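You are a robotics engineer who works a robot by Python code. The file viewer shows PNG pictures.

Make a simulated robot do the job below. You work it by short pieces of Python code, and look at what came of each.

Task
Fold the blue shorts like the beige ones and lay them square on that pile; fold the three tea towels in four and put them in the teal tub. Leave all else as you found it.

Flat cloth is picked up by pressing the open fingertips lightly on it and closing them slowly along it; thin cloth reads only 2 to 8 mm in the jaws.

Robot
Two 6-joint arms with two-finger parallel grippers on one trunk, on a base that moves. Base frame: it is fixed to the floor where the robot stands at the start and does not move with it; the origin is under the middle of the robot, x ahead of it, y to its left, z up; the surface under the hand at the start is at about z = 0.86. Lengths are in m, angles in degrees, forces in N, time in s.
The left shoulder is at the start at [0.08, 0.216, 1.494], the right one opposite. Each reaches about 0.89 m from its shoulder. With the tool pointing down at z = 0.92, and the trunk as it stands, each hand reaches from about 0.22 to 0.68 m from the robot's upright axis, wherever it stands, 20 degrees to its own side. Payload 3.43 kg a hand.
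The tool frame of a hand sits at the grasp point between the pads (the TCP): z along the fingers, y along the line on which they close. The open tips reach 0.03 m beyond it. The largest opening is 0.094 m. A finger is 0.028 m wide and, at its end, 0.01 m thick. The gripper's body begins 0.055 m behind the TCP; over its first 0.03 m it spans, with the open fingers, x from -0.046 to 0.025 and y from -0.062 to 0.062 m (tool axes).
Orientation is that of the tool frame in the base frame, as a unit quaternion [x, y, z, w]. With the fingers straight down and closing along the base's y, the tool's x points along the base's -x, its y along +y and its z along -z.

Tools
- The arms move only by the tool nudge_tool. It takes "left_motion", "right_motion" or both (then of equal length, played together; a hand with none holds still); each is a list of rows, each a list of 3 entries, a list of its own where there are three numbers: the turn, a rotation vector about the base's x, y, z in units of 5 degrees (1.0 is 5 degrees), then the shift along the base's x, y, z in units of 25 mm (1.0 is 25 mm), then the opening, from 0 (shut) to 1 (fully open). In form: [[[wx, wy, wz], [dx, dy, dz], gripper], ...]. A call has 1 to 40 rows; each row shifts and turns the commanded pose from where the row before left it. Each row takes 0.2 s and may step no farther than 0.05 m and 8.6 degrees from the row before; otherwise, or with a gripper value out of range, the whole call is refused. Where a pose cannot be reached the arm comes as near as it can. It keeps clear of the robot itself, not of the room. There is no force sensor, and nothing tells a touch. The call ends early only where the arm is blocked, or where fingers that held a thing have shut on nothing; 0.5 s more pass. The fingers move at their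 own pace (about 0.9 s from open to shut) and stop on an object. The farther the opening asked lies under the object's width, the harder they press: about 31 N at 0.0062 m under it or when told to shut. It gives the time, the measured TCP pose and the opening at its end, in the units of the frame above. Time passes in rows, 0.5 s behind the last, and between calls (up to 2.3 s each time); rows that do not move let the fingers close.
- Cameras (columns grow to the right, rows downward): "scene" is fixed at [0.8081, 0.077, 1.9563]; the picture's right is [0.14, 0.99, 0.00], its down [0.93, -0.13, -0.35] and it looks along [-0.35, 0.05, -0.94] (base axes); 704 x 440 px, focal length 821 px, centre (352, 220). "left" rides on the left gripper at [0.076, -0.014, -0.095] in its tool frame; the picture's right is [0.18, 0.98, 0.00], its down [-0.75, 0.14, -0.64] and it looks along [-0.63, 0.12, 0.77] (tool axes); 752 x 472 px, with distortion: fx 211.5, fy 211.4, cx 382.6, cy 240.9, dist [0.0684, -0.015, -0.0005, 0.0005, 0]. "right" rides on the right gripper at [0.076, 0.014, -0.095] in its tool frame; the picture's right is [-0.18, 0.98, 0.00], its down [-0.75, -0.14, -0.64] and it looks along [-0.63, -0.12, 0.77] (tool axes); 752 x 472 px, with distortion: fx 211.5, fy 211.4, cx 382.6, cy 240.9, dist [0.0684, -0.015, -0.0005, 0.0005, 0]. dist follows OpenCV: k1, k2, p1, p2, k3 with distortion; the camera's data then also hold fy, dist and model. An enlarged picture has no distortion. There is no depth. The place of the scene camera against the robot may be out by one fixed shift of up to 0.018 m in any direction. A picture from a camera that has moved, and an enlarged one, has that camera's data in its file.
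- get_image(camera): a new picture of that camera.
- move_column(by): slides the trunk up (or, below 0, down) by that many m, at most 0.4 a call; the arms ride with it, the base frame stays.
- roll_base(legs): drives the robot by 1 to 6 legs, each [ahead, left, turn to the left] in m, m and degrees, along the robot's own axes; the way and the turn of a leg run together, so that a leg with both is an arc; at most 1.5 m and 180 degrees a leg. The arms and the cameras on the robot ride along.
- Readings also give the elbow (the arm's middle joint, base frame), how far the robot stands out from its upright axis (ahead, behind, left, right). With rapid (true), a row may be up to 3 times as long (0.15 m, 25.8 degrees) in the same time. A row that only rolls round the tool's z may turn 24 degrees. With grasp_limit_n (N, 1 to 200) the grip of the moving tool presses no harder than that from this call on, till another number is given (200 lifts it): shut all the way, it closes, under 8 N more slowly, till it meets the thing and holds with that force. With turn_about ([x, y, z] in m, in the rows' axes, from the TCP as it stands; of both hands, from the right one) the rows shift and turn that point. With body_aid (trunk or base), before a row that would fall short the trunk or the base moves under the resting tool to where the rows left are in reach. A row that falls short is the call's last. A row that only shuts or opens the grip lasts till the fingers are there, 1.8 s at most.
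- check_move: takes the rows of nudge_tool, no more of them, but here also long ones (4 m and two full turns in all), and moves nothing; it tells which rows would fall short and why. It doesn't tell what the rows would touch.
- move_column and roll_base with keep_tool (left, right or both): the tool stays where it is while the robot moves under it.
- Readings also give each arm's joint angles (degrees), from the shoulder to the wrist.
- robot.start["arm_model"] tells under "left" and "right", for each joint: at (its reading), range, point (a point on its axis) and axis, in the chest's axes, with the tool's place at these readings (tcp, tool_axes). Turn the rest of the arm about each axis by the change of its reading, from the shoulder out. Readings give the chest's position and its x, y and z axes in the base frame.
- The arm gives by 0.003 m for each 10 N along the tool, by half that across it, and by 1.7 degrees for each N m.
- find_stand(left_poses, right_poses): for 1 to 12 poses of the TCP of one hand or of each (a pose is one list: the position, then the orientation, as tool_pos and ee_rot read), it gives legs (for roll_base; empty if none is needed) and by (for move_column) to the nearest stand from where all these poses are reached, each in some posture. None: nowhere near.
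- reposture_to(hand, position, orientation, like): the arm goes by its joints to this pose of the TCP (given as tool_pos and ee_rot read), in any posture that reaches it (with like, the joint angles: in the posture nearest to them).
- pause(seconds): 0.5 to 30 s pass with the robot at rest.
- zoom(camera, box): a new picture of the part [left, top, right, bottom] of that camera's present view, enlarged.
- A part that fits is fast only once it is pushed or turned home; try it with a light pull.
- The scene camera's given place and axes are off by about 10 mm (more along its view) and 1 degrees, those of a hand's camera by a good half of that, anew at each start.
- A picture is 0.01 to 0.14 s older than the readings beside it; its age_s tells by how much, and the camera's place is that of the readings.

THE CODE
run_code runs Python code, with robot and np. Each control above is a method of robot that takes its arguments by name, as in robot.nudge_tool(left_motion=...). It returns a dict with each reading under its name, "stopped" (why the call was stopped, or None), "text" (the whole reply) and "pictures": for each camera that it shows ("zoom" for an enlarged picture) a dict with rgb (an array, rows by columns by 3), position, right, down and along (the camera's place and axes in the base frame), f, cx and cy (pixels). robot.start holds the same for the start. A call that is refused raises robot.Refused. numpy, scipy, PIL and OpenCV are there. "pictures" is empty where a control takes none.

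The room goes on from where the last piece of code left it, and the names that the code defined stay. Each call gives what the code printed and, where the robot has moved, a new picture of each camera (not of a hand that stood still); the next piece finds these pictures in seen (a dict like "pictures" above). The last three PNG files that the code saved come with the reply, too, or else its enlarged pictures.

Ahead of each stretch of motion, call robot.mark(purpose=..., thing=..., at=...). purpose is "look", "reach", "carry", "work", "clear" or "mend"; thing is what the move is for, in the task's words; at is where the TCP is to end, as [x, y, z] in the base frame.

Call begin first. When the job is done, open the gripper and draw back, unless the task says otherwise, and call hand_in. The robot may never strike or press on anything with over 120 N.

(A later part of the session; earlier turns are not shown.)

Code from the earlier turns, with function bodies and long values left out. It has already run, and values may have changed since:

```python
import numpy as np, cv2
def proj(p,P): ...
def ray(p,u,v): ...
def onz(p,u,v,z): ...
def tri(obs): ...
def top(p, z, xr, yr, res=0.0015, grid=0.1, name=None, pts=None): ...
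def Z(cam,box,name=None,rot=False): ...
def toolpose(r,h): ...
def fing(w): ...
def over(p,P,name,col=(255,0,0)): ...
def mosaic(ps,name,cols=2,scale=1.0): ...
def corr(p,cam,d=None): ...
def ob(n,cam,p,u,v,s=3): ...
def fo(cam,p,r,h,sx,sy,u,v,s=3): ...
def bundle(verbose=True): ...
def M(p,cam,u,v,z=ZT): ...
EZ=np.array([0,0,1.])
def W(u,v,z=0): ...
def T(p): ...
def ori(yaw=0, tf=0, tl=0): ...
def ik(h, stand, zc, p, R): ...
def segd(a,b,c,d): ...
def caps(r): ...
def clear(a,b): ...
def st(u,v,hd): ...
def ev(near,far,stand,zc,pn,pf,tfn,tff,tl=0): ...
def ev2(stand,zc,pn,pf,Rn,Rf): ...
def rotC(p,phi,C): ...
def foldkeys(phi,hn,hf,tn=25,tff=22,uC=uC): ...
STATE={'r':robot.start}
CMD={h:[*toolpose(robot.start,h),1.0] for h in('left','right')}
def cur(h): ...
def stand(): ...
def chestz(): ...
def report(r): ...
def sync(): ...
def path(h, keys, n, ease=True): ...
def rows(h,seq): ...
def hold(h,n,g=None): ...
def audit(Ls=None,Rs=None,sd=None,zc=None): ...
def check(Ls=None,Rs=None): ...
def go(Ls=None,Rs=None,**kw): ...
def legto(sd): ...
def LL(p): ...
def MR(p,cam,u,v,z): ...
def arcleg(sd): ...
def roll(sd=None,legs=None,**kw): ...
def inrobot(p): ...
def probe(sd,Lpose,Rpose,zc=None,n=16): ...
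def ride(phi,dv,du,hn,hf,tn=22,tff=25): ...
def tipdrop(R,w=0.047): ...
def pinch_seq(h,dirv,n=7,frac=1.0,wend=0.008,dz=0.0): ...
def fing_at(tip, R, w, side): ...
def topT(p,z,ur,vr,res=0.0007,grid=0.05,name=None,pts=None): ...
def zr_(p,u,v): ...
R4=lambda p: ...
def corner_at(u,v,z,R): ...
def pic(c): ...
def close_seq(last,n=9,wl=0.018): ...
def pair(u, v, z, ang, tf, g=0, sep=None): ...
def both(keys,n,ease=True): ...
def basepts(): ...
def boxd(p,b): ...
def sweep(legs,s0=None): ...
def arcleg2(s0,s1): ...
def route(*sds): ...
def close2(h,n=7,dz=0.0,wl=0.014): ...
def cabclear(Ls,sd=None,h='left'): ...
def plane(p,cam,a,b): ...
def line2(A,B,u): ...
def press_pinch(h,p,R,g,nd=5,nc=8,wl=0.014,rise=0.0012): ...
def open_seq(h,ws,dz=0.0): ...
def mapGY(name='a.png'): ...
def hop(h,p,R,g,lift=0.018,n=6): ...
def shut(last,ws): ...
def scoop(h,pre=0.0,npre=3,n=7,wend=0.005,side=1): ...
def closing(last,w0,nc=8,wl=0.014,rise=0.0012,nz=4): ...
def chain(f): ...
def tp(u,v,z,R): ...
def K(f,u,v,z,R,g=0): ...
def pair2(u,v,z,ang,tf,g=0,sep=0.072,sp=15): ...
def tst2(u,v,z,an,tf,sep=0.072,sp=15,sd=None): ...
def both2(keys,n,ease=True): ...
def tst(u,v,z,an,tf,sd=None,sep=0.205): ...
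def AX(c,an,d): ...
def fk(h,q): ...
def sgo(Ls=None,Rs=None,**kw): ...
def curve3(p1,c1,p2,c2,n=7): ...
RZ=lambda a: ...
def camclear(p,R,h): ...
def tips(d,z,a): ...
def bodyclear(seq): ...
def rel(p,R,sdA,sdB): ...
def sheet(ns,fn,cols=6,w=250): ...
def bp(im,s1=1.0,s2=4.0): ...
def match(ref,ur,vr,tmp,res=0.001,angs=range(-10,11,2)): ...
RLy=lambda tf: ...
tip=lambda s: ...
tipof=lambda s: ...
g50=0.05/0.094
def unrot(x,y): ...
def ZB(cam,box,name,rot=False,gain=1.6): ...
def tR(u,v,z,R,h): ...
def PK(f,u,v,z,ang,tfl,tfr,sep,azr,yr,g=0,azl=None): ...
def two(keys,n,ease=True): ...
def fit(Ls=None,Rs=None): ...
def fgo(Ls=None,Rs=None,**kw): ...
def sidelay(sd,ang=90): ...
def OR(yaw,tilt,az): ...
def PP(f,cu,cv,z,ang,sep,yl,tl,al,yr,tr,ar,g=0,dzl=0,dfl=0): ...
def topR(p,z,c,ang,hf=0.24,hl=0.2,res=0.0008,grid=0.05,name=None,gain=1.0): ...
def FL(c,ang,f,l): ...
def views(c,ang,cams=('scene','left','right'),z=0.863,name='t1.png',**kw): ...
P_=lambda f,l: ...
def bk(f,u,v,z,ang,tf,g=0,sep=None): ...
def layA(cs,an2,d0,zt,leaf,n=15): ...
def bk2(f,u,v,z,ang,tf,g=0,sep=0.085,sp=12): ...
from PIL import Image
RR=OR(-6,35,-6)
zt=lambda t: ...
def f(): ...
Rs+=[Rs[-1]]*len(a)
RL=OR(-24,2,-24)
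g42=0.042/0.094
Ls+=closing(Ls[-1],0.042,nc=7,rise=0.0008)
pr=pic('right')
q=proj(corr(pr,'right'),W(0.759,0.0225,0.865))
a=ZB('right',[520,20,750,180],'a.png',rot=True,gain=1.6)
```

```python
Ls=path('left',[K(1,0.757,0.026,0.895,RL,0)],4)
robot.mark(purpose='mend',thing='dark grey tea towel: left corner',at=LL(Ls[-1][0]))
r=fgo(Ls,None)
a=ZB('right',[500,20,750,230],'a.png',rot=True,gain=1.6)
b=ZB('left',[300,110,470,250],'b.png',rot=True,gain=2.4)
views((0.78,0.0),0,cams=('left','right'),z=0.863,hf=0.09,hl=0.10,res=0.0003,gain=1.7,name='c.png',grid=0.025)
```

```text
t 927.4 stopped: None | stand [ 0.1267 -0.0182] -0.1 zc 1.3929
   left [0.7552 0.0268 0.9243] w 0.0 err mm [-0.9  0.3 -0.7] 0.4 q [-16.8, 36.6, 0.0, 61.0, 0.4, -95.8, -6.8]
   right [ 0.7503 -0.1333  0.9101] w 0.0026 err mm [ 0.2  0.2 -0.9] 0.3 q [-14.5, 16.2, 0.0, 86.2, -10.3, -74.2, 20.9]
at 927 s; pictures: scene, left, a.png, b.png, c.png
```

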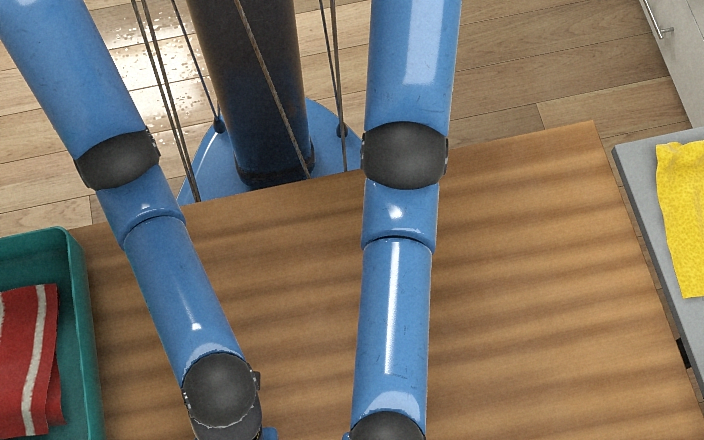

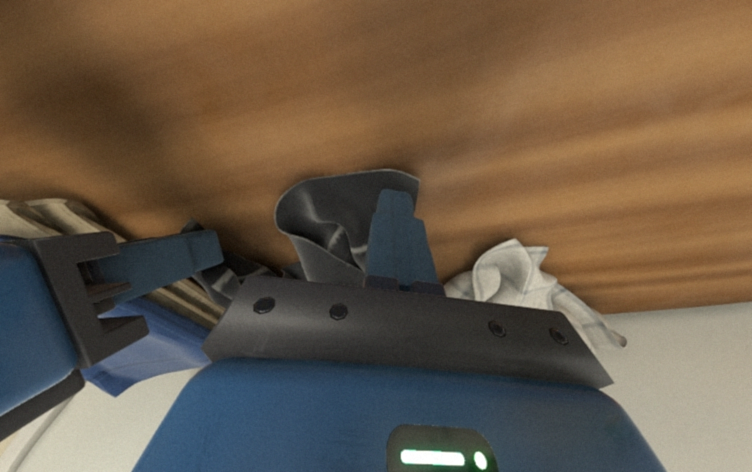

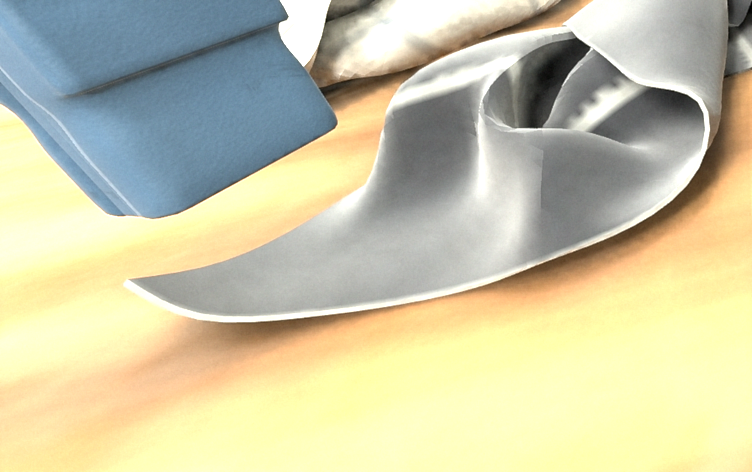

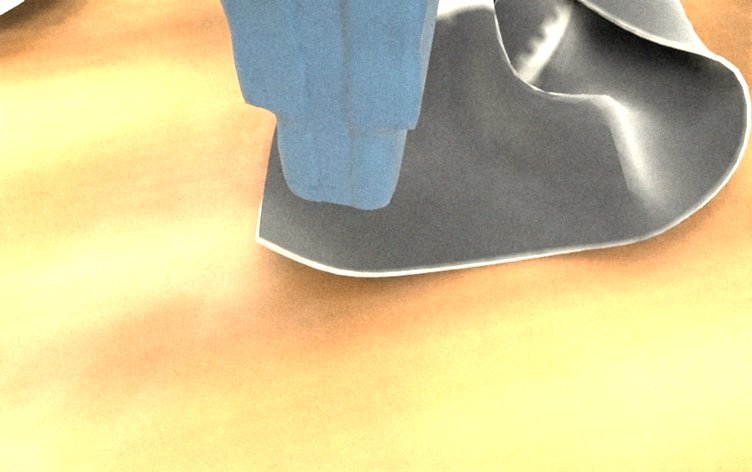

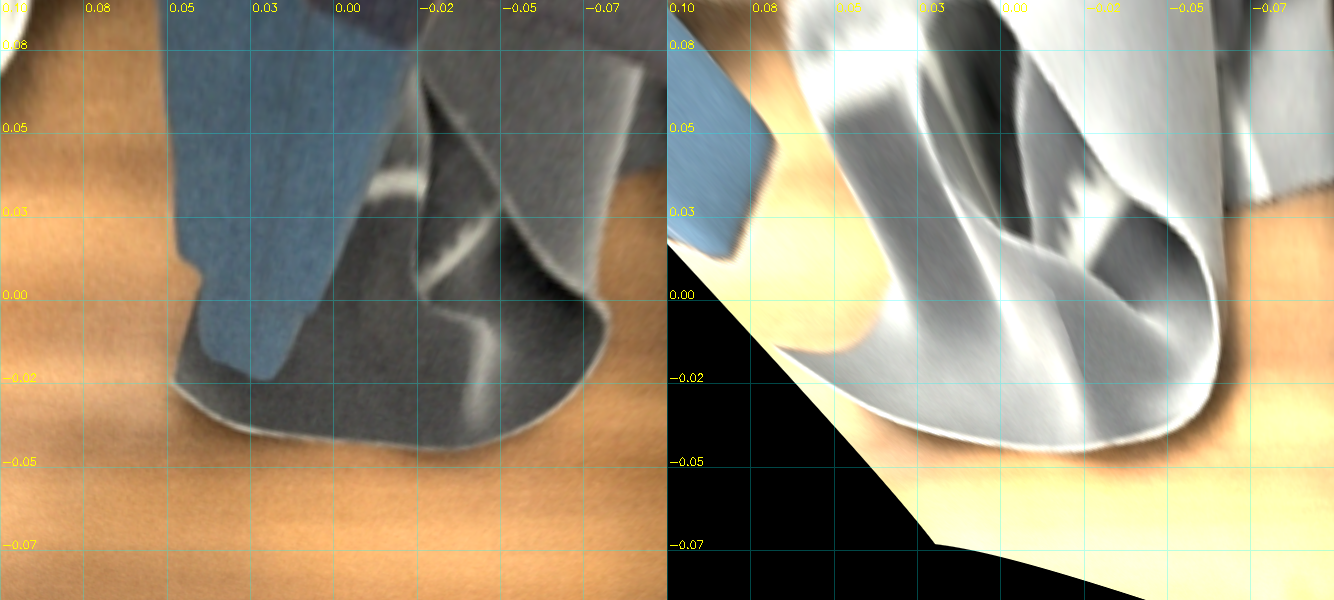

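```python
X,e=tri([(a,*unrot(127,281)),(b,*unrot(259,237))]); print('corner',T(X),e)
print('hem A')
for x in curve3(b,[unrot(*q) for q in [(259,237),(300,259),(340,272),(400,273),(500,260),(630,242)]],a,[unrot(*q) for q in [(127,281),(165,308),(215,319),(300,317),(400,302),(500,277),(600,240),(670,200)]],n=8): print(x)
print('hem B')
for x in curve3(b,[unrot(*q) for q in [(259,237),(264,190),(272,140),(277,118)]],a,[unrot(*q) for q in [(127,281),(190,271),(260,247),(330,210),(368,182),(385,120)]],n=5): print(x)
```

```text
corner [0.75   0.0476 0.8743] [4.4781488219930524e-05, 4.4781488219942085e-05]
hem A
(array([0.75  , 0.0476, 0.8743]), 0.0)
(array([0.7557, 0.0426, 0.8525]), 0.0)
(array([0.7432, 0.0369, 0.8701]), 0.0)
(array([0.7386, 0.0312, 0.8737]), 0.0)
(array([0.7319, 0.0242, 0.8843]), 0.0)
(array([0.7402, 0.0066, 0.8604]), 0.0001)
(array([ 0.7383, -0.0115,  0.8607]), 0.0)
(array([ 0.735 , -0.0316,  0.8642]), 0.0002)
hem B
(array([0.75  , 0.0476, 0.8743]), 0.0)
(array([0.7631, 0.0463, 0.865 ]), 0.0001)
(array([0.7753, 0.0439, 0.8604]), 0.0001)
(array([0.7854, 0.0414, 0.8584]), 0.0)
(array([0.7901, 0.0397, 0.8586]), 0.0)
at 927 s; pictures: none, as the robot has not moved
```

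```python
RL=ori(20,1); g38=0.038/0.094
Ls=path('left',[K(0.55,0.754,0.037,0.887,RL,g38),K(0.8,0.754,0.0375,0.868,RL,g38),K(1,0.754,0.0375,0.8600,RL,g38)],10,ease=False)
Ls+=closing(Ls[-1],0.038,nc=6,wl=0.012,rise=0.002)[1:]
audit(Ls,None)
robot.mark(purpose='mend',thing='dark grey tea towel: its curled left corner',at=LL(Ls[-1][0]))
r=fgo(Ls,None)
a=ZB('right',[520,20,750,180],'a.png',rot=True,gain=1.6)
b=ZB('left',[300,120,470,260],'b.png',rot=True,gain=2.4)
```

```text
margin L,R [19.2 40.7] at [2 0] clear 0.009 at 0 elbow z 1.056
   left max step 8.7 mm 12.9 deg
t 933.5 stopped: None | stand [ 0.1267 -0.0182] -0.1 zc 1.3929
   left [0.7527 0.0378 0.892 ] w 0.0018 err mm [-0.8  0.3  0. ] 0.2 q [-16.0, 36.4, 0.0, 55.5, -0.1, -91.2, 36.2]
   right [ 0.7502 -0.1332  0.9102] w 0.0026 err mm [ 0.1  0.2 -0.8] 0.3 q [-14.5, 16.2, 0.0, 86.2, -10.3, -74.2, 20.9]
at 934 s; pictures: scene, left, a.png, b.png
```

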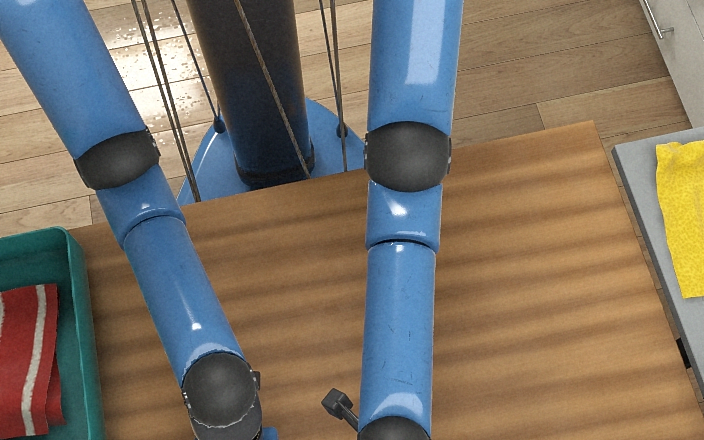

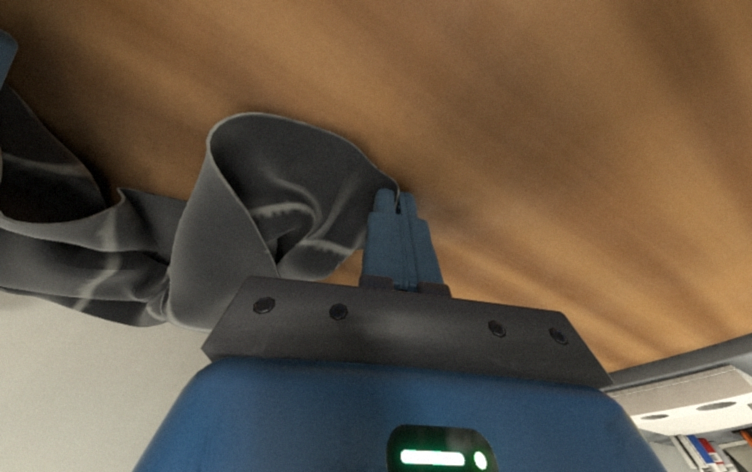

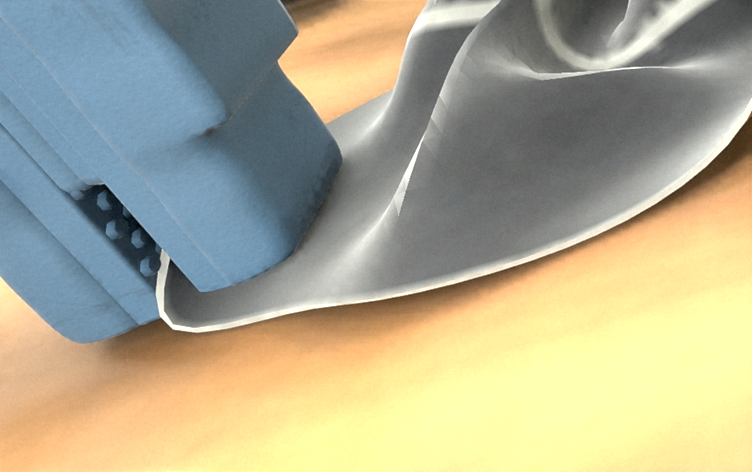

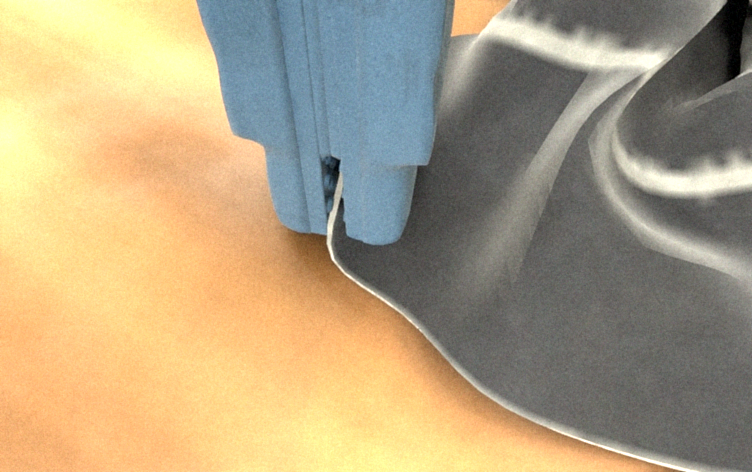

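```python
k0=(K(0.35,0.725,0.06,0.94,OR(-20,10,-10)),K(0.35,0.73,-0.115,0.95,OR(30,28,0)))
Ls,Rs=two([k0,bk(1,0.665,-0.01,1.10,0,40,0,0.26)],20)
audit(Ls,Rs)
robot.mark(purpose='work',thing='dark grey tea towel: spread it',at=LL(Ls[-1][0]+EZ*0.1))
r=fgo(Ls,Rs)
r=robot.move_column(by=0.10); STATE['r']=r; sync(); report(r)
```

```text
margin L,R [ 5.9 10. ] at [13 19] clear 0.019 at 3 elbow z 1.043
   left max step 16.8 mm 7.1 deg
   right max step 15.1 mm 5.9 deg
t 938.0 stopped: None | stand [ 0.1267 -0.0182] -0.1 zc 1.3929
   left [0.6443 0.12   1.1229] w 0.0018 err mm [-1.4 -0.1 -0.1] 0.5 q [-14.0, 10.0, 0.0, 134.6, -9.9, -105.4, -81.6]
   right [ 0.6459 -0.1403  1.1224] w 0.0026 err mm [ 0.2 -0.3 -0.6] 0.2 q [-17.6, 10.9, 0.0, 133.1, -11.6, -104.9, -79.4]
t 940.1 stopped: None | stand [ 0.1266 -0.0181] -0.1 zc 1.493
   left [0.6443 0.1203 1.2221] w 0.0018 err mm [0. 0. 0.] 0.0 q [-14.0, 9.9, 0.0, 134.5, -9.8, -105.3, -81.5]
   right [ 0.6455 -0.1395  1.2217] w 0.0026 err mm [0. 0. 0.] 0.0 q [-17.7, 10.8, 0.0, 133.1, -11.7, -104.9, -79.2]
at 940 s; pictures: scene, right, left
```

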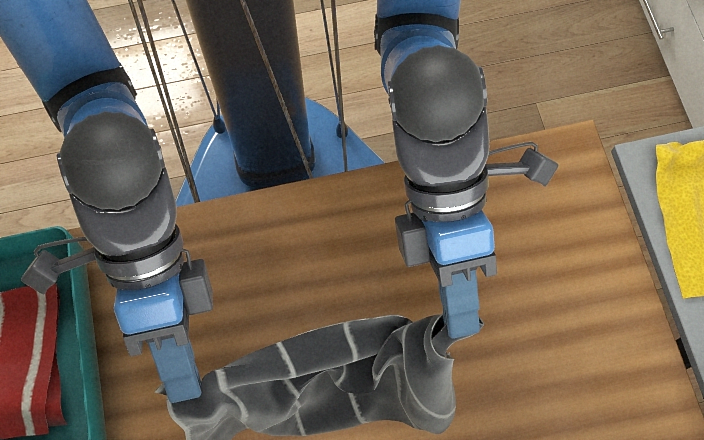

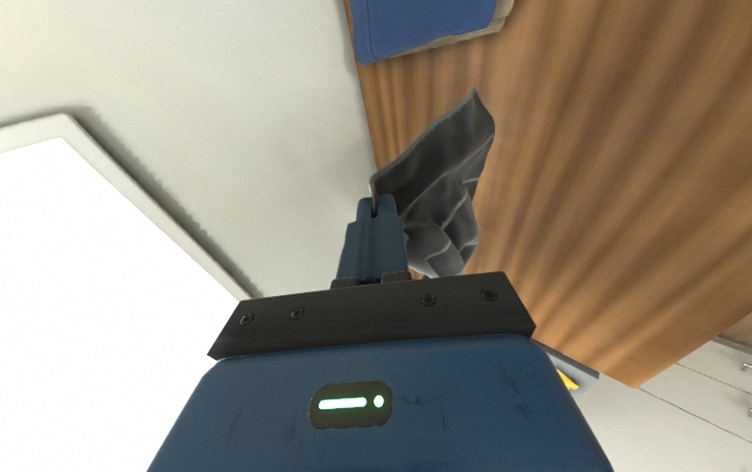

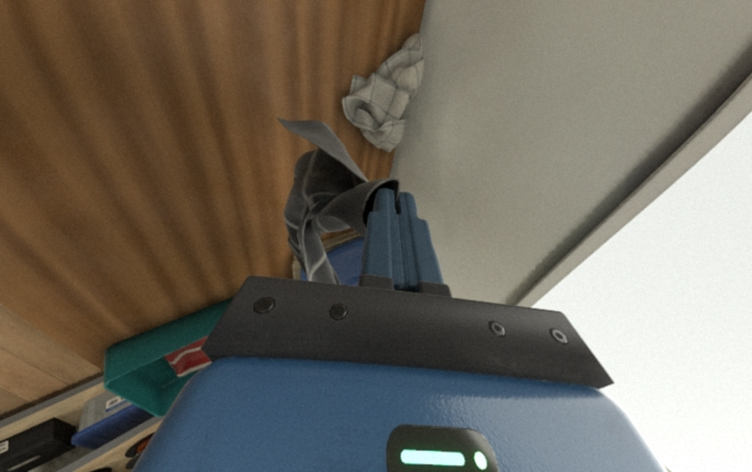

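```python
ps=ZB('scene',[150,270,500,440],'c.png',False,1.6)
a=ZB('right',[330,80,540,290],'a.png',rot=False,gain=2.0)
b=ZB('left',[250,105,440,290],'b.png',rot=False,gain=2.4)
```

```text
at 944 s; pictures: c.png, a.png, b.png
```

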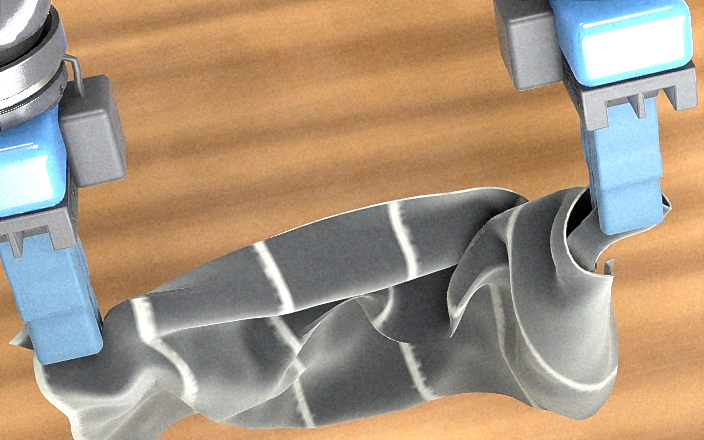

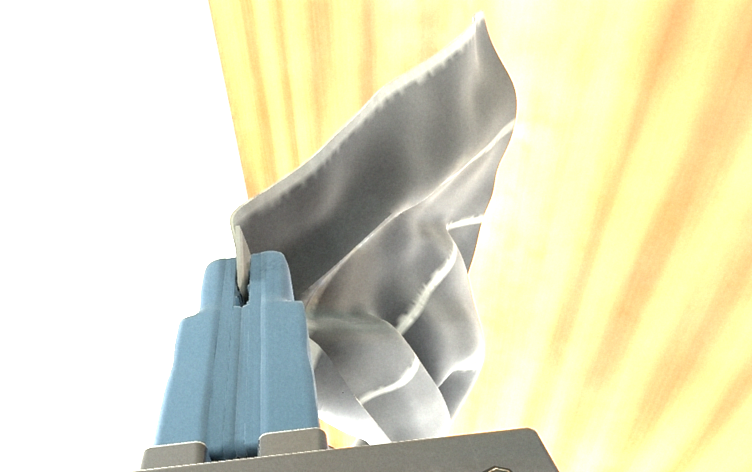

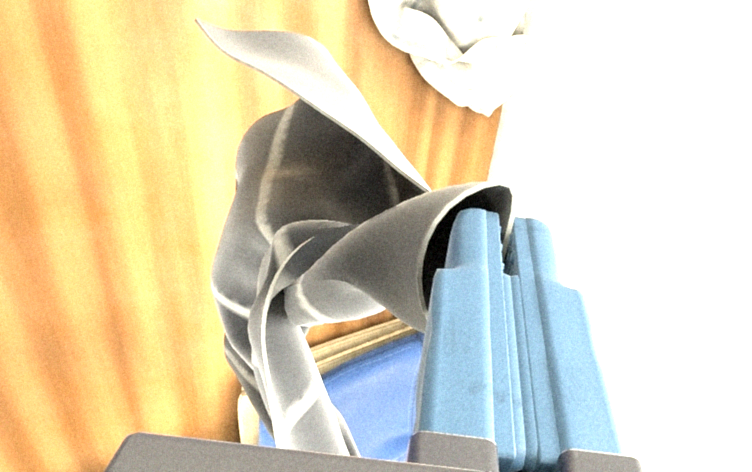

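```python
sd=stand(); zc=chestz()
for az,tl in((-50,45),(-35,45),(-60,40)):
    for yw in(-90,-40,0,90,140,160):
        R=OR(yw,tl,az); q=ik('left',sd,zc,tp(0.665,0.135,1.25,R),R); print(az,tl,yw,round(q['m']),np.round(q['q']))
print('lay')
for an,cu,cv in((-20,0.439,0.03),(-30,0.455,0.05)):
  for tl,az,yw in((10,-20,160),(20,-50,160),(25,-65,160),(0,0,165)):
    kl,kr=PP(1,cu,cv,0.876,an,0.39,yw-an,tl,az,110,15,an+10)
    a_=ik('left',sd,zc,kl[1],kl[2]); b_=ik('right',sd,zc,kr[1],kr[2]); print(an,tl,az,round(a_['m']),np.round(a_['q']),round(b_['m']),np.round(b_['q']))
```

```text
-50 45 -90 0 [  11.   20.    0.  128.   43. -115.  -70.]
-50 45 -40 0 [  11.   20.    0.  128.   43. -115.  -20.]
-50 45 0 0 [  11.   20.    0.  128.   43. -115.   20.]
-50 45 90 0 [  11.   20.    0.  128.   43. -115.  110.]
-50 45 140 0 [  11.   20.    0.  128.   43. -115.  160.]
-50 45 160 -8 [  11.   20.    0.  128.   43. -115.  180.]
-35 45 -90 4 [   6.   16.    0.  135.   30. -111.  -75.]
-35 45 -40 4 [   6.   16.    0.  135.   30. -111.  -25.]
-35 45 0 4 [   6.   16.    0.  135.   30. -111.   15.]
-35 45 90 4 [   6.   16.    0.  135.   30. -111.  105.]
-35 45 140 4 [   6.   16.    0.  135.   30. -111.  155.]
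-35 45 160 -3 [   6.   16.    0.  135.   30. -111.  175.]
-60 40 -90 -7 [  10.   25.    0.  122.   46. -122.  -66.]
-60 40 -40 -7 [  10.   25.    0.  122.   46. -122.  -16.]
-60 40 0 -7 [  10.   25.    0.  122.   46. -122.   24.]
-60 40 90 -7 [  10.   25.    0.  122.   46. -122.  114.]
-60 40 140 -7 [  10.   25.    0.  122.   46. -122.  164.]
-60 40 160 -7 [  10.   25.    0.  122.   46. -122. -176.]
lay
-20 10 -20 19 [  7. -15.   0. 107.   4. -83. 153.] 29 [-41. -34.   0. 118. -12. -75. -47.]
-20 20 -50 31 [ 17. -15.   0. 105.  19. -82. 141.] 29 [-41. -34.   0. 118. -12. -75. -47.]
-20 25 -65 27 [ 23. -12.   0. 101.  25. -88. 137.] 29 [-41. -34.   0. 118. -12. -75. -47.]
-20 0 0 10 [  3.  -9.   0. 102.   0. -93. 162.] 29 [-41. -34.   0. 118. -12. -75. -47.]
-30 10 -20 19 [  7.  -7.   0. 100.   4. -84. 153.] 31 [-55. -30.   0. 116. -15. -83. -23.]
-30 20 -50 29 [ 16.  -8.   0.  99.  18. -83. 143.] 31 [-55. -30.   0. 116. -15. -83. -23.]
-30 25 -65 28 [ 20.  -5.   0.  94.  25. -87. 139.] 31 [-55. -30.   0. 116. -15. -83. -23.]
-30 0 0 11 [  4.  -2.   0.  95.   0. -93. 161.] 31 [-55. -30.   0. 116. -15. -83. -23.]
at 944 s; pictures: none, as the robot has not moved
```

```python
R1=OR(-70,45,-35)
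Ls=path('left',[K(1,0.69,0.135,1.215,R1)],5,ease=False)
p1=Ls[-1][0]
Ls+=[(p1,OR(y,45,-35),0) for y in np.linspace(-70,148,12)[1:]]
audit(Ls,None); print(ik('left',stand(),chestz(),*Ls[-1][:2])['q'])
robot.mark(purpose='work',thing='dark grey tea towel: untwist it',at=LL(p1))
r=fgo(Ls,None)
ps=ZB('scene',[150,270,500,440],'c.png',False,1.6)
```

```text
margin L,R [ 8.8 10.4] at [1 0] clear 0.173 at 0 elbow z 1.144
   left max step 8.3 mm 19.8 deg
[   5.52898575   14.45326698    0.          128.08588378   28.14117077
 -103.52686762  159.06582473]
t 947.4 stopped: None | stand [ 0.1267 -0.0182] -0.1 zc 1.493
   left [0.673  0.1472 1.2363] w 0.0018 err mm [0.3 0.1 0.1] 0.4 q [5.8, 14.5, 0.0, 128.4, 28.2, -104.1, 158.9]
   right [ 0.6459 -0.1398  1.2217] w 0.0026 err mm [ 0.5 -0.3  0. ] 0.0 q [-17.7, 10.8, 0.0, 133.1, -11.7, -104.8, -79.3]
at 948 s; pictures: scene, left, c.png
```

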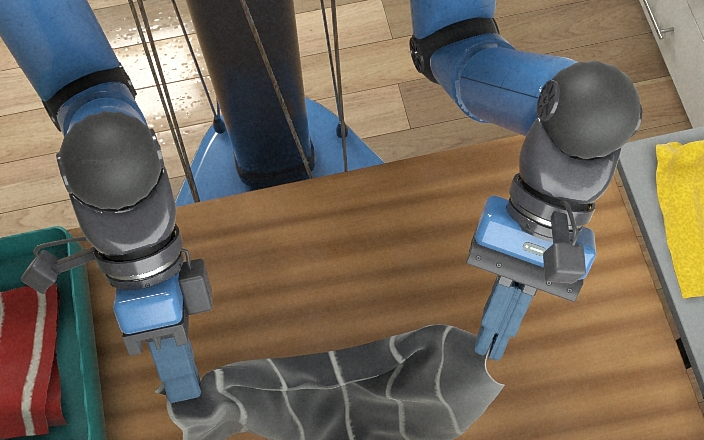

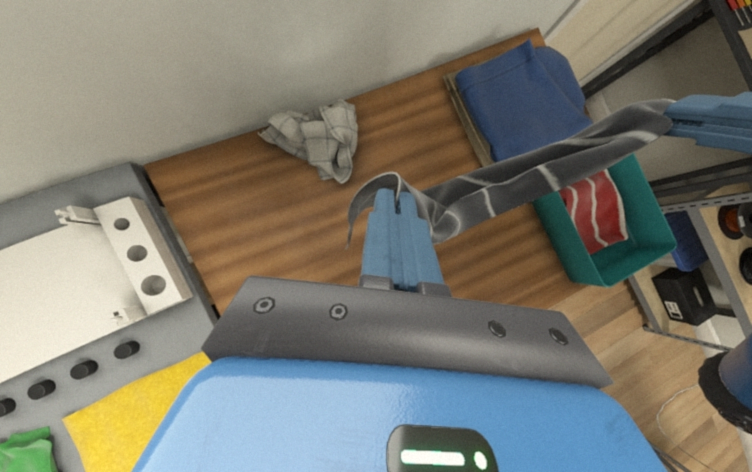

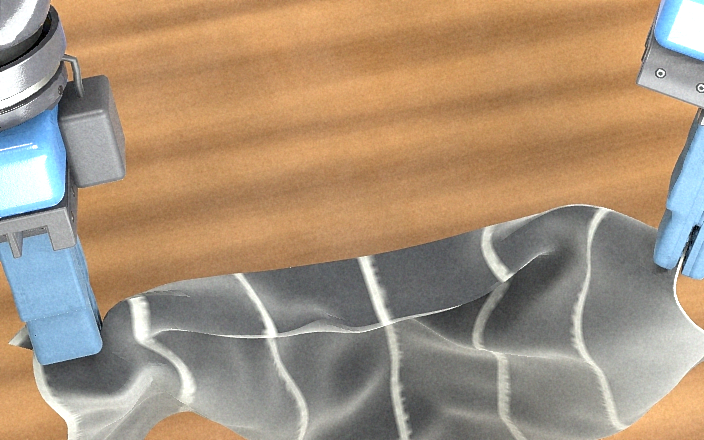

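```python
b=ZB('left',[340,70,700,260],'b.png',rot=False,gain=1.9)
a=ZB('right',[330,60,560,290],'a.png',rot=False,gain=2.0)
print(T(tipof(CMD['left'])),T(tipof(CMD['right'])),np.linalg.norm(tipof(CMD['left'])-tipof(CMD['right'])))
```

```text
[0.69  0.135 1.215] [ 0.6648 -0.1395  1.1988] 0.276138964758159
at 951 s; pictures: b.png, a.png
```

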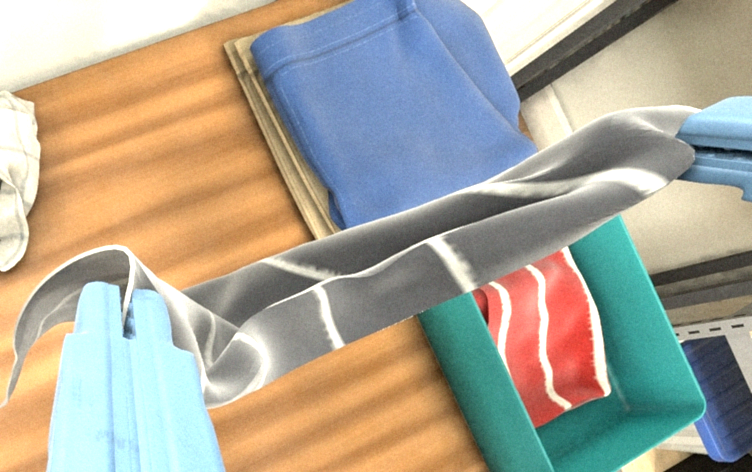

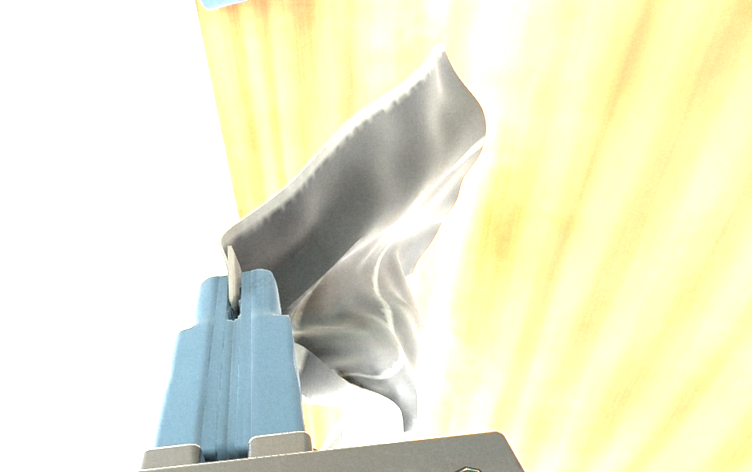

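```python
P=[]
for s_,l_ in [((135,297),(660,190)),((238,274),(470,292)),((364,257),(339,347)),((487,227),(258,386)),((600,208),(210,400))]:
    X,e=tri([(ps,*s_),(b,*l_)]); P.append(X); print(T(X),np.round(e,4))
P=[tipof(CMD['right'])]+P+[tipof(CMD['left'])]
print(np.round(np.linalg.norm(np.diff(P,axis=0),axis=1),3))
X,e=tri([(a,443,51),(corr(pic('left'),'left'),*proj(corr(pic('left'),'left'),onz(a,443,51,0.92)))]); 
for z in(0.89,0.91,0.93,0.95): print(z,T(onz(a,443,51,z)),np.linalg.norm(onz(a,443,51,z)-tipof(CMD['right'])))
```

```text
[ 0.6509 -0.1083  1.2003] [0.0006 0.0006]
[ 0.6392 -0.0639  1.1458] [0.0003 0.0003]
[ 0.6398 -0.0015  1.1201] [0.0004 0.0004]
[0.643  0.0614 1.1387] [0.0009 0.0009]
[0.6559 0.1096 1.1941] [0.0008 0.0008]
[0.034 0.071 0.068 0.066 0.075 0.047]
0.89 [ 0.7265 -0.1661  0.89  ] 0.31599064764444434
0.91 [ 0.7184 -0.1688  0.91  ] 0.2951679588122007
0.93 [ 0.7104 -0.1716  0.93  ] 0.2744879391123122
0.95 [ 0.7023 -0.1744  0.95  ] 0.2539854401831838
at 951 s; pictures: none, as the robot has not moved
```

```python
an=-22; C0=(0.565,-0.02)
def GP(f,d,z,sep,yl,tl,al,yr,tr,ar,g=0):
    return PP(f,*AX(C0,an,d),z,an,sep,yl-an,tl,al,yr-an,tr,ar,g)
Ls,Rs=two([GP(1,0.15,1.185,0.349,150,42,-35,80,38,-5)],10)
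audit(Ls,Rs); print(ik('left',stand(),chestz(),*Ls[-1][:2])['q'],ik('right',stand(),chestz(),*Rs[-1][:2])['q'])
robot.mark(purpose='work',thing='dark grey tea towel: spread it',at=LL(Ls[-1][0]))
r=fgo(Ls,Rs)
```

```text
margin L,R [10.3  8.7] at [9 9] clear 0.199 at 0 elbow z 1.136
   left max step 12.3 mm 0.4 deg
   right max step 12.5 mm 1.2 deg
[ -2.73875256  22.78903498   0.         109.46119248  20.93672437
 -94.60980556 161.71542333] [  -1.79096319    5.41225005    0.          138.32533925   -4.27716964
 -105.88528486  -80.8910902 ]
t 953.4 stopped: None | stand [ 0.1267 -0.0182] -0.1 zc 1.493
   left [0.7538 0.0961 1.2075] w 0.0018 err mm [ 0.9 -0.9  0.2] 0.3 q [-2.6, 22.7, 0.0, 109.8, 20.8, -95.0, 161.5]
   right [ 0.6205 -0.2365  1.209 ] w 0.0026 err mm [ 0.2 -0.1  0.4] 0.2 q [-2.4, 5.4, 0.0, 138.6, -4.8, -106.2, -80.7]
at 954 s; pictures: scene, right, left
```

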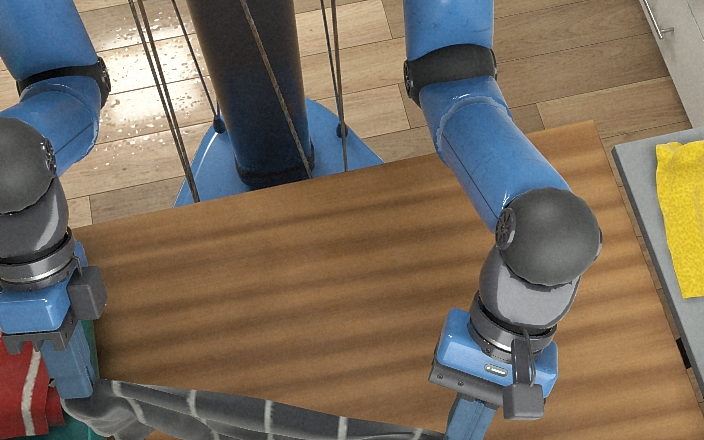

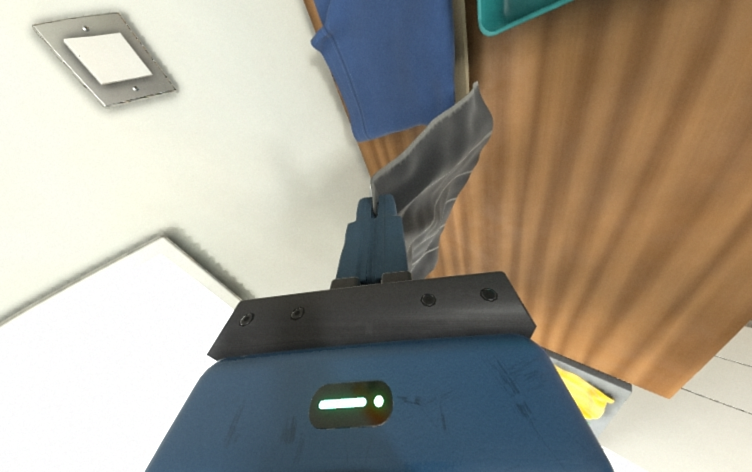

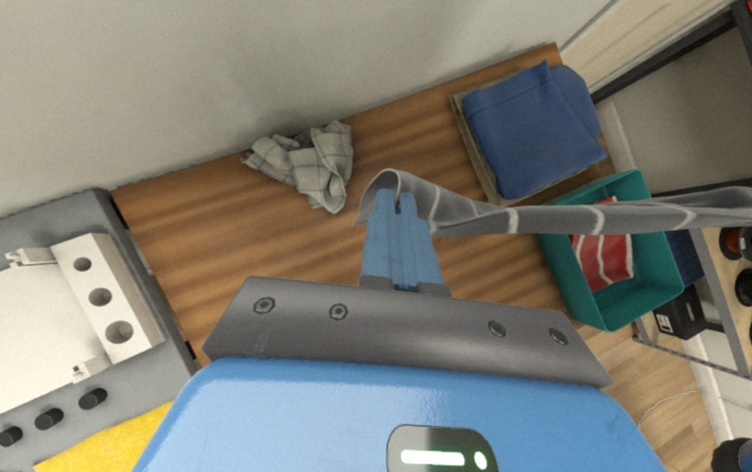

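```python
ps=ZB('scene',[40,330,480,440],'c.png',False,1.6)
b=ZB('left',[340,120,752,280],'b.png',rot=False,gain=1.7)
a=ZB('right',[330,50,560,290],'a.png',rot=False,gain=1.5)
```

```text
at 955 s; pictures: c.png, b.png, a.png
```

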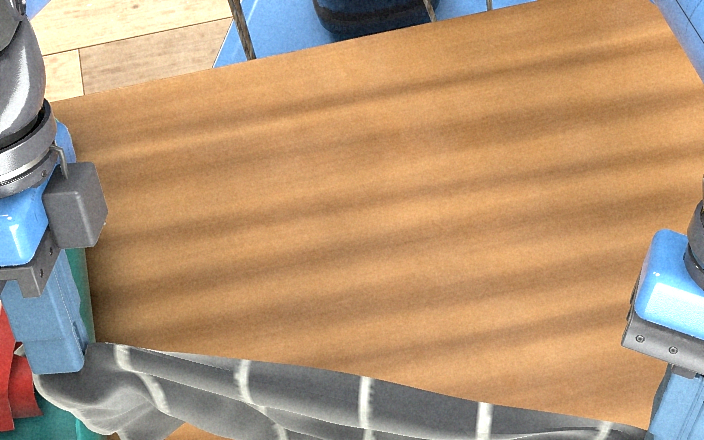

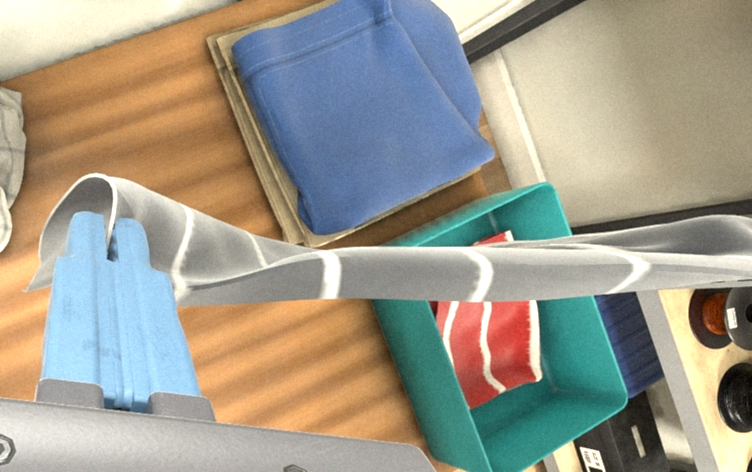

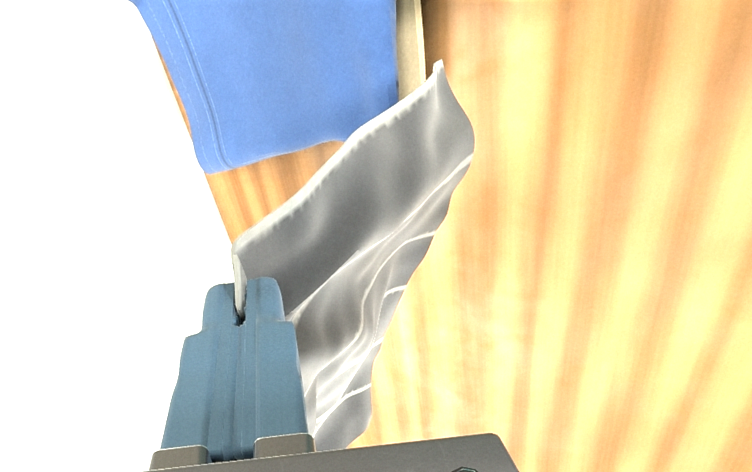

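```python
P=[]
for s_,l_ in [((242,360),(622,289)),((366,376),(475,301)),((485,402),(327,299)),((608,423),(181,294))]:
    X,e=tri([(ps,*s_),(b,*l_)]); P.append(X); print(T(X),np.round(e,4))
P=[tipof(CMD['right'])]+P+[tipof(CMD['left'])]
d=np.linalg.norm(np.diff(P,axis=0),axis=1); print(np.round(d,3),d.sum())
for z in(0.89,0.91,0.93): print(z,T(onz(a,440,62,z)),np.linalg.norm(onz(a,440,62,z)-tipof(CMD['right'])), T(onz(b,23,291,z)),np.linalg.norm(onz(b,23,291,z)-tipof(CMD['left'])))
```

```text
[ 0.661  -0.1376  1.179 ] [0. 0.]
[ 0.6847 -0.0694  1.1712] [0.0001 0.0001]
[ 0.7139 -0.0045  1.1662] [0. 0.]
[0.7431 0.0615 1.1787] [0.0007 0.0007]
[0.103 0.073 0.071 0.073 0.036] 0.3564673211320477
0.89 [ 0.6798 -0.2616  0.89  ] 0.2987819571467475 [0.7817 0.1009 0.89  ] 0.29565022992054285
0.91 [ 0.672 -0.264  0.91 ] 0.2782365304469324 [0.7808 0.1019 0.91  ] 0.2757119853022742
0.93 [ 0.6643 -0.2665  0.93  ] 0.257860311920371 [0.7798 0.1028 0.93  ] 0.25579075744427887
at 955 s; pictures: none, as the robot has not moved
```

```python
C0=(0.567,-0.012)
keys=[GP(0.16,0.126,1.148,0.351,152,40,-37,83,36,-5),GP(0.38,0.068,1.078,0.352,160,34,-42,90,31,-6),GP(0.65,-0.03,0.985,0.353,170,27,-48,98,24,-8),GP(0.85,-0.10,0.918,0.354,176,22,-50,103,17,-10),GP(1,-0.14,0.876,0.354,178,18,-50,105,12,-10)]
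Ls,Rs=two(keys,24)
audit(Ls,Rs); print(ik('left',stand(),chestz(),*Ls[-1][:2])['q'],ik('right',stand(),chestz(),*Rs[-1][:2])['q'], min(camclear(p,R,'right') for p,R,g in Rs))
robot.mark(purpose='work',thing='dark grey tea towel: lay it flat',at=LL(Ls[-1][0]))
r=fgo(Ls,Rs)
views(C0,an,hf=0.2,hl=0.26,res=0.0009,gain=1.5)
```

```text
margin L,R [5.7 8.8] at [13  0] clear 0.232 at 23 elbow z 1.129
   left max step 26.1 mm 2.8 deg
   right max step 26.2 mm 2.2 deg
[ 14.21732474 -15.33842041   0.         105.79260968  16.27821612
 -82.68340815 162.89958241] [-45.58554959 -29.91797958   0.         116.69193813 -10.01628288
 -80.05722207 -58.36103891] 0.094
t 960.2 stopped: None | stand [ 0.1267 -0.0182] -0.1 zc 1.493
   left [0.4974 0.2114 0.9052] w 0.0018 err mm [-0.1 -0.3  0.7] 0.4 q [14.6, -15.5, 0.0, 106.1, 16.1, -83.1, 162.4]
   right [ 0.3649 -0.1232  0.9058] w 0.0026 err mm [ 0.2 -0.6  0.5] 0.2 q [-46.0, -29.8, 0.0, 116.8, -9.9, -80.3, -58.2]
at 960 s; pictures: scene, right, left, t1.png
```

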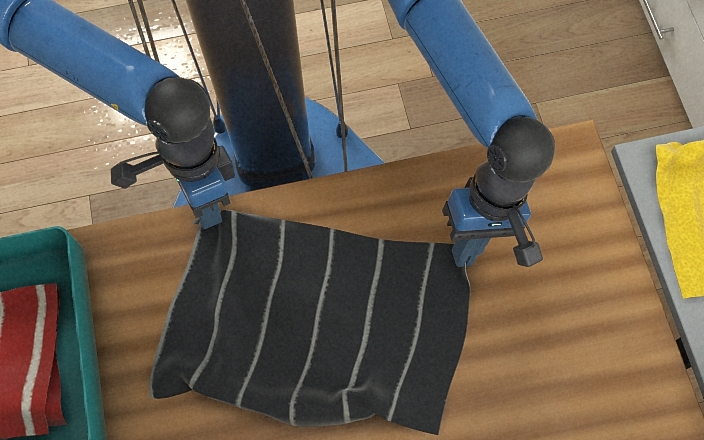

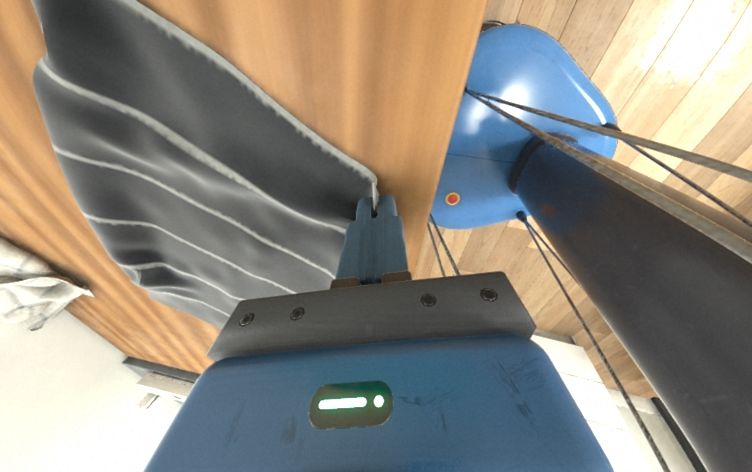

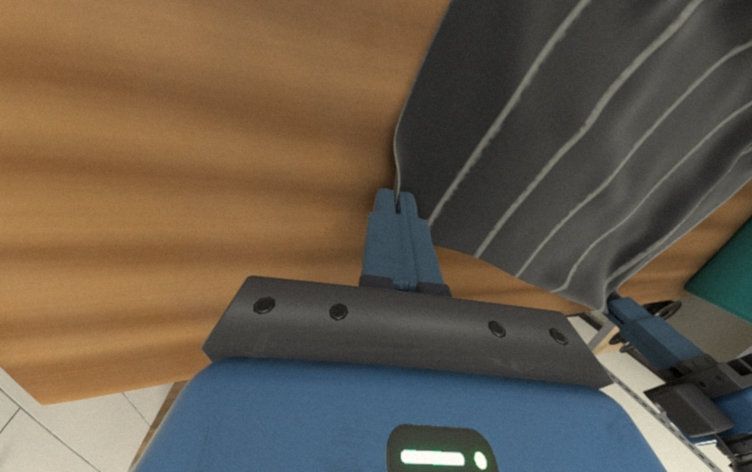

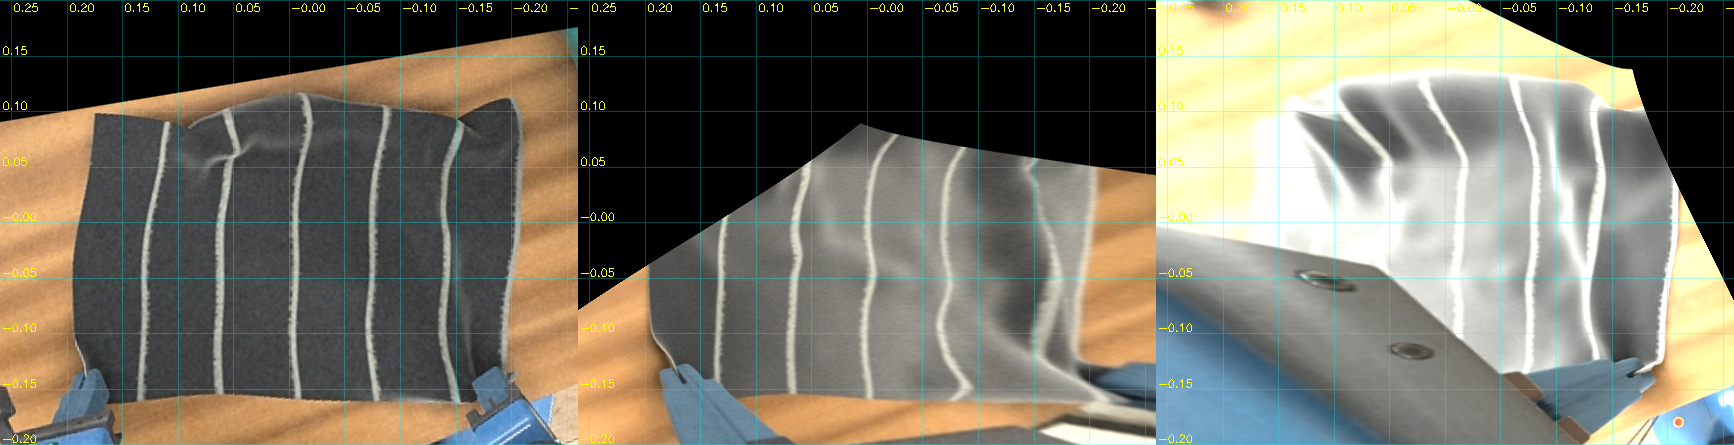

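```python
ps=ZB('scene',[140,330,460,440],'c.png',False,1.9)
a=ZB('right',[20,0,260,330],'a.png',rot=False,gain=1.2)
ps2=ZB('scene',[140,195,490,440],'b.png',False,1.9)
```

```text
at 960 s; pictures: c.png, a.png, b.png
```

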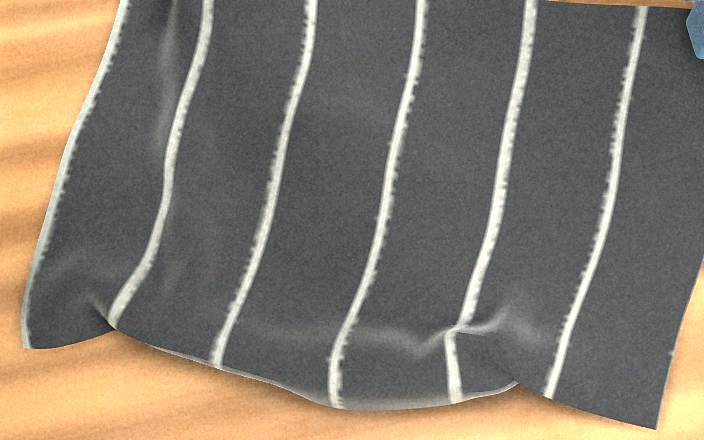

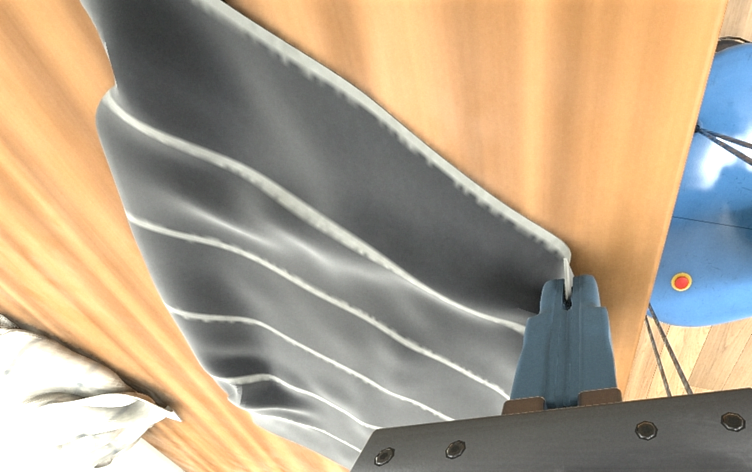

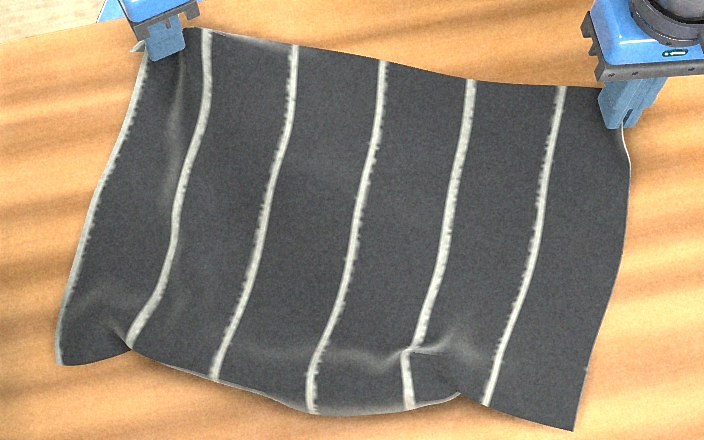

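```python
for s_,r_ in [((113,326),(110,90)),((216,366),(127,215)),((337,408),(167,310)),((455,402),(222,381)),((549,398),(245,410))]:
    X,e=tri([(ps,*s_),(a,*r_)]); t=T(X); d=t[:2]-np.array(C0); ca,sa=np.cos(np.radians(an)),np.sin(np.radians(an)); print(t,np.round(e,4),'f,l',round(d[0]*ca+d[1]*sa,3),round(-d[0]*sa+d[1]*ca,3))
a3_=ZB('right',[50,170,190,320],'a.png',rot=False,gain=1.2)
```

```text
[ 0.5971 -0.1867  0.8714] [0.0006 0.0006] f,l 0.093 -0.151
[ 0.6344 -0.1288  0.878 ] [0.001 0.001] f,l 0.106 -0.083
[ 0.6714 -0.0606  0.877 ] [0.0053 0.0053] f,l 0.115 -0.006
[0.6799 0.0103 0.8762] [0.0096 0.0096] f,l 0.096 0.063
[0.6909 0.0612 0.872 ] [0.006 0.006] f,l 0.087 0.114
at 960 s; pictures: a.png
```

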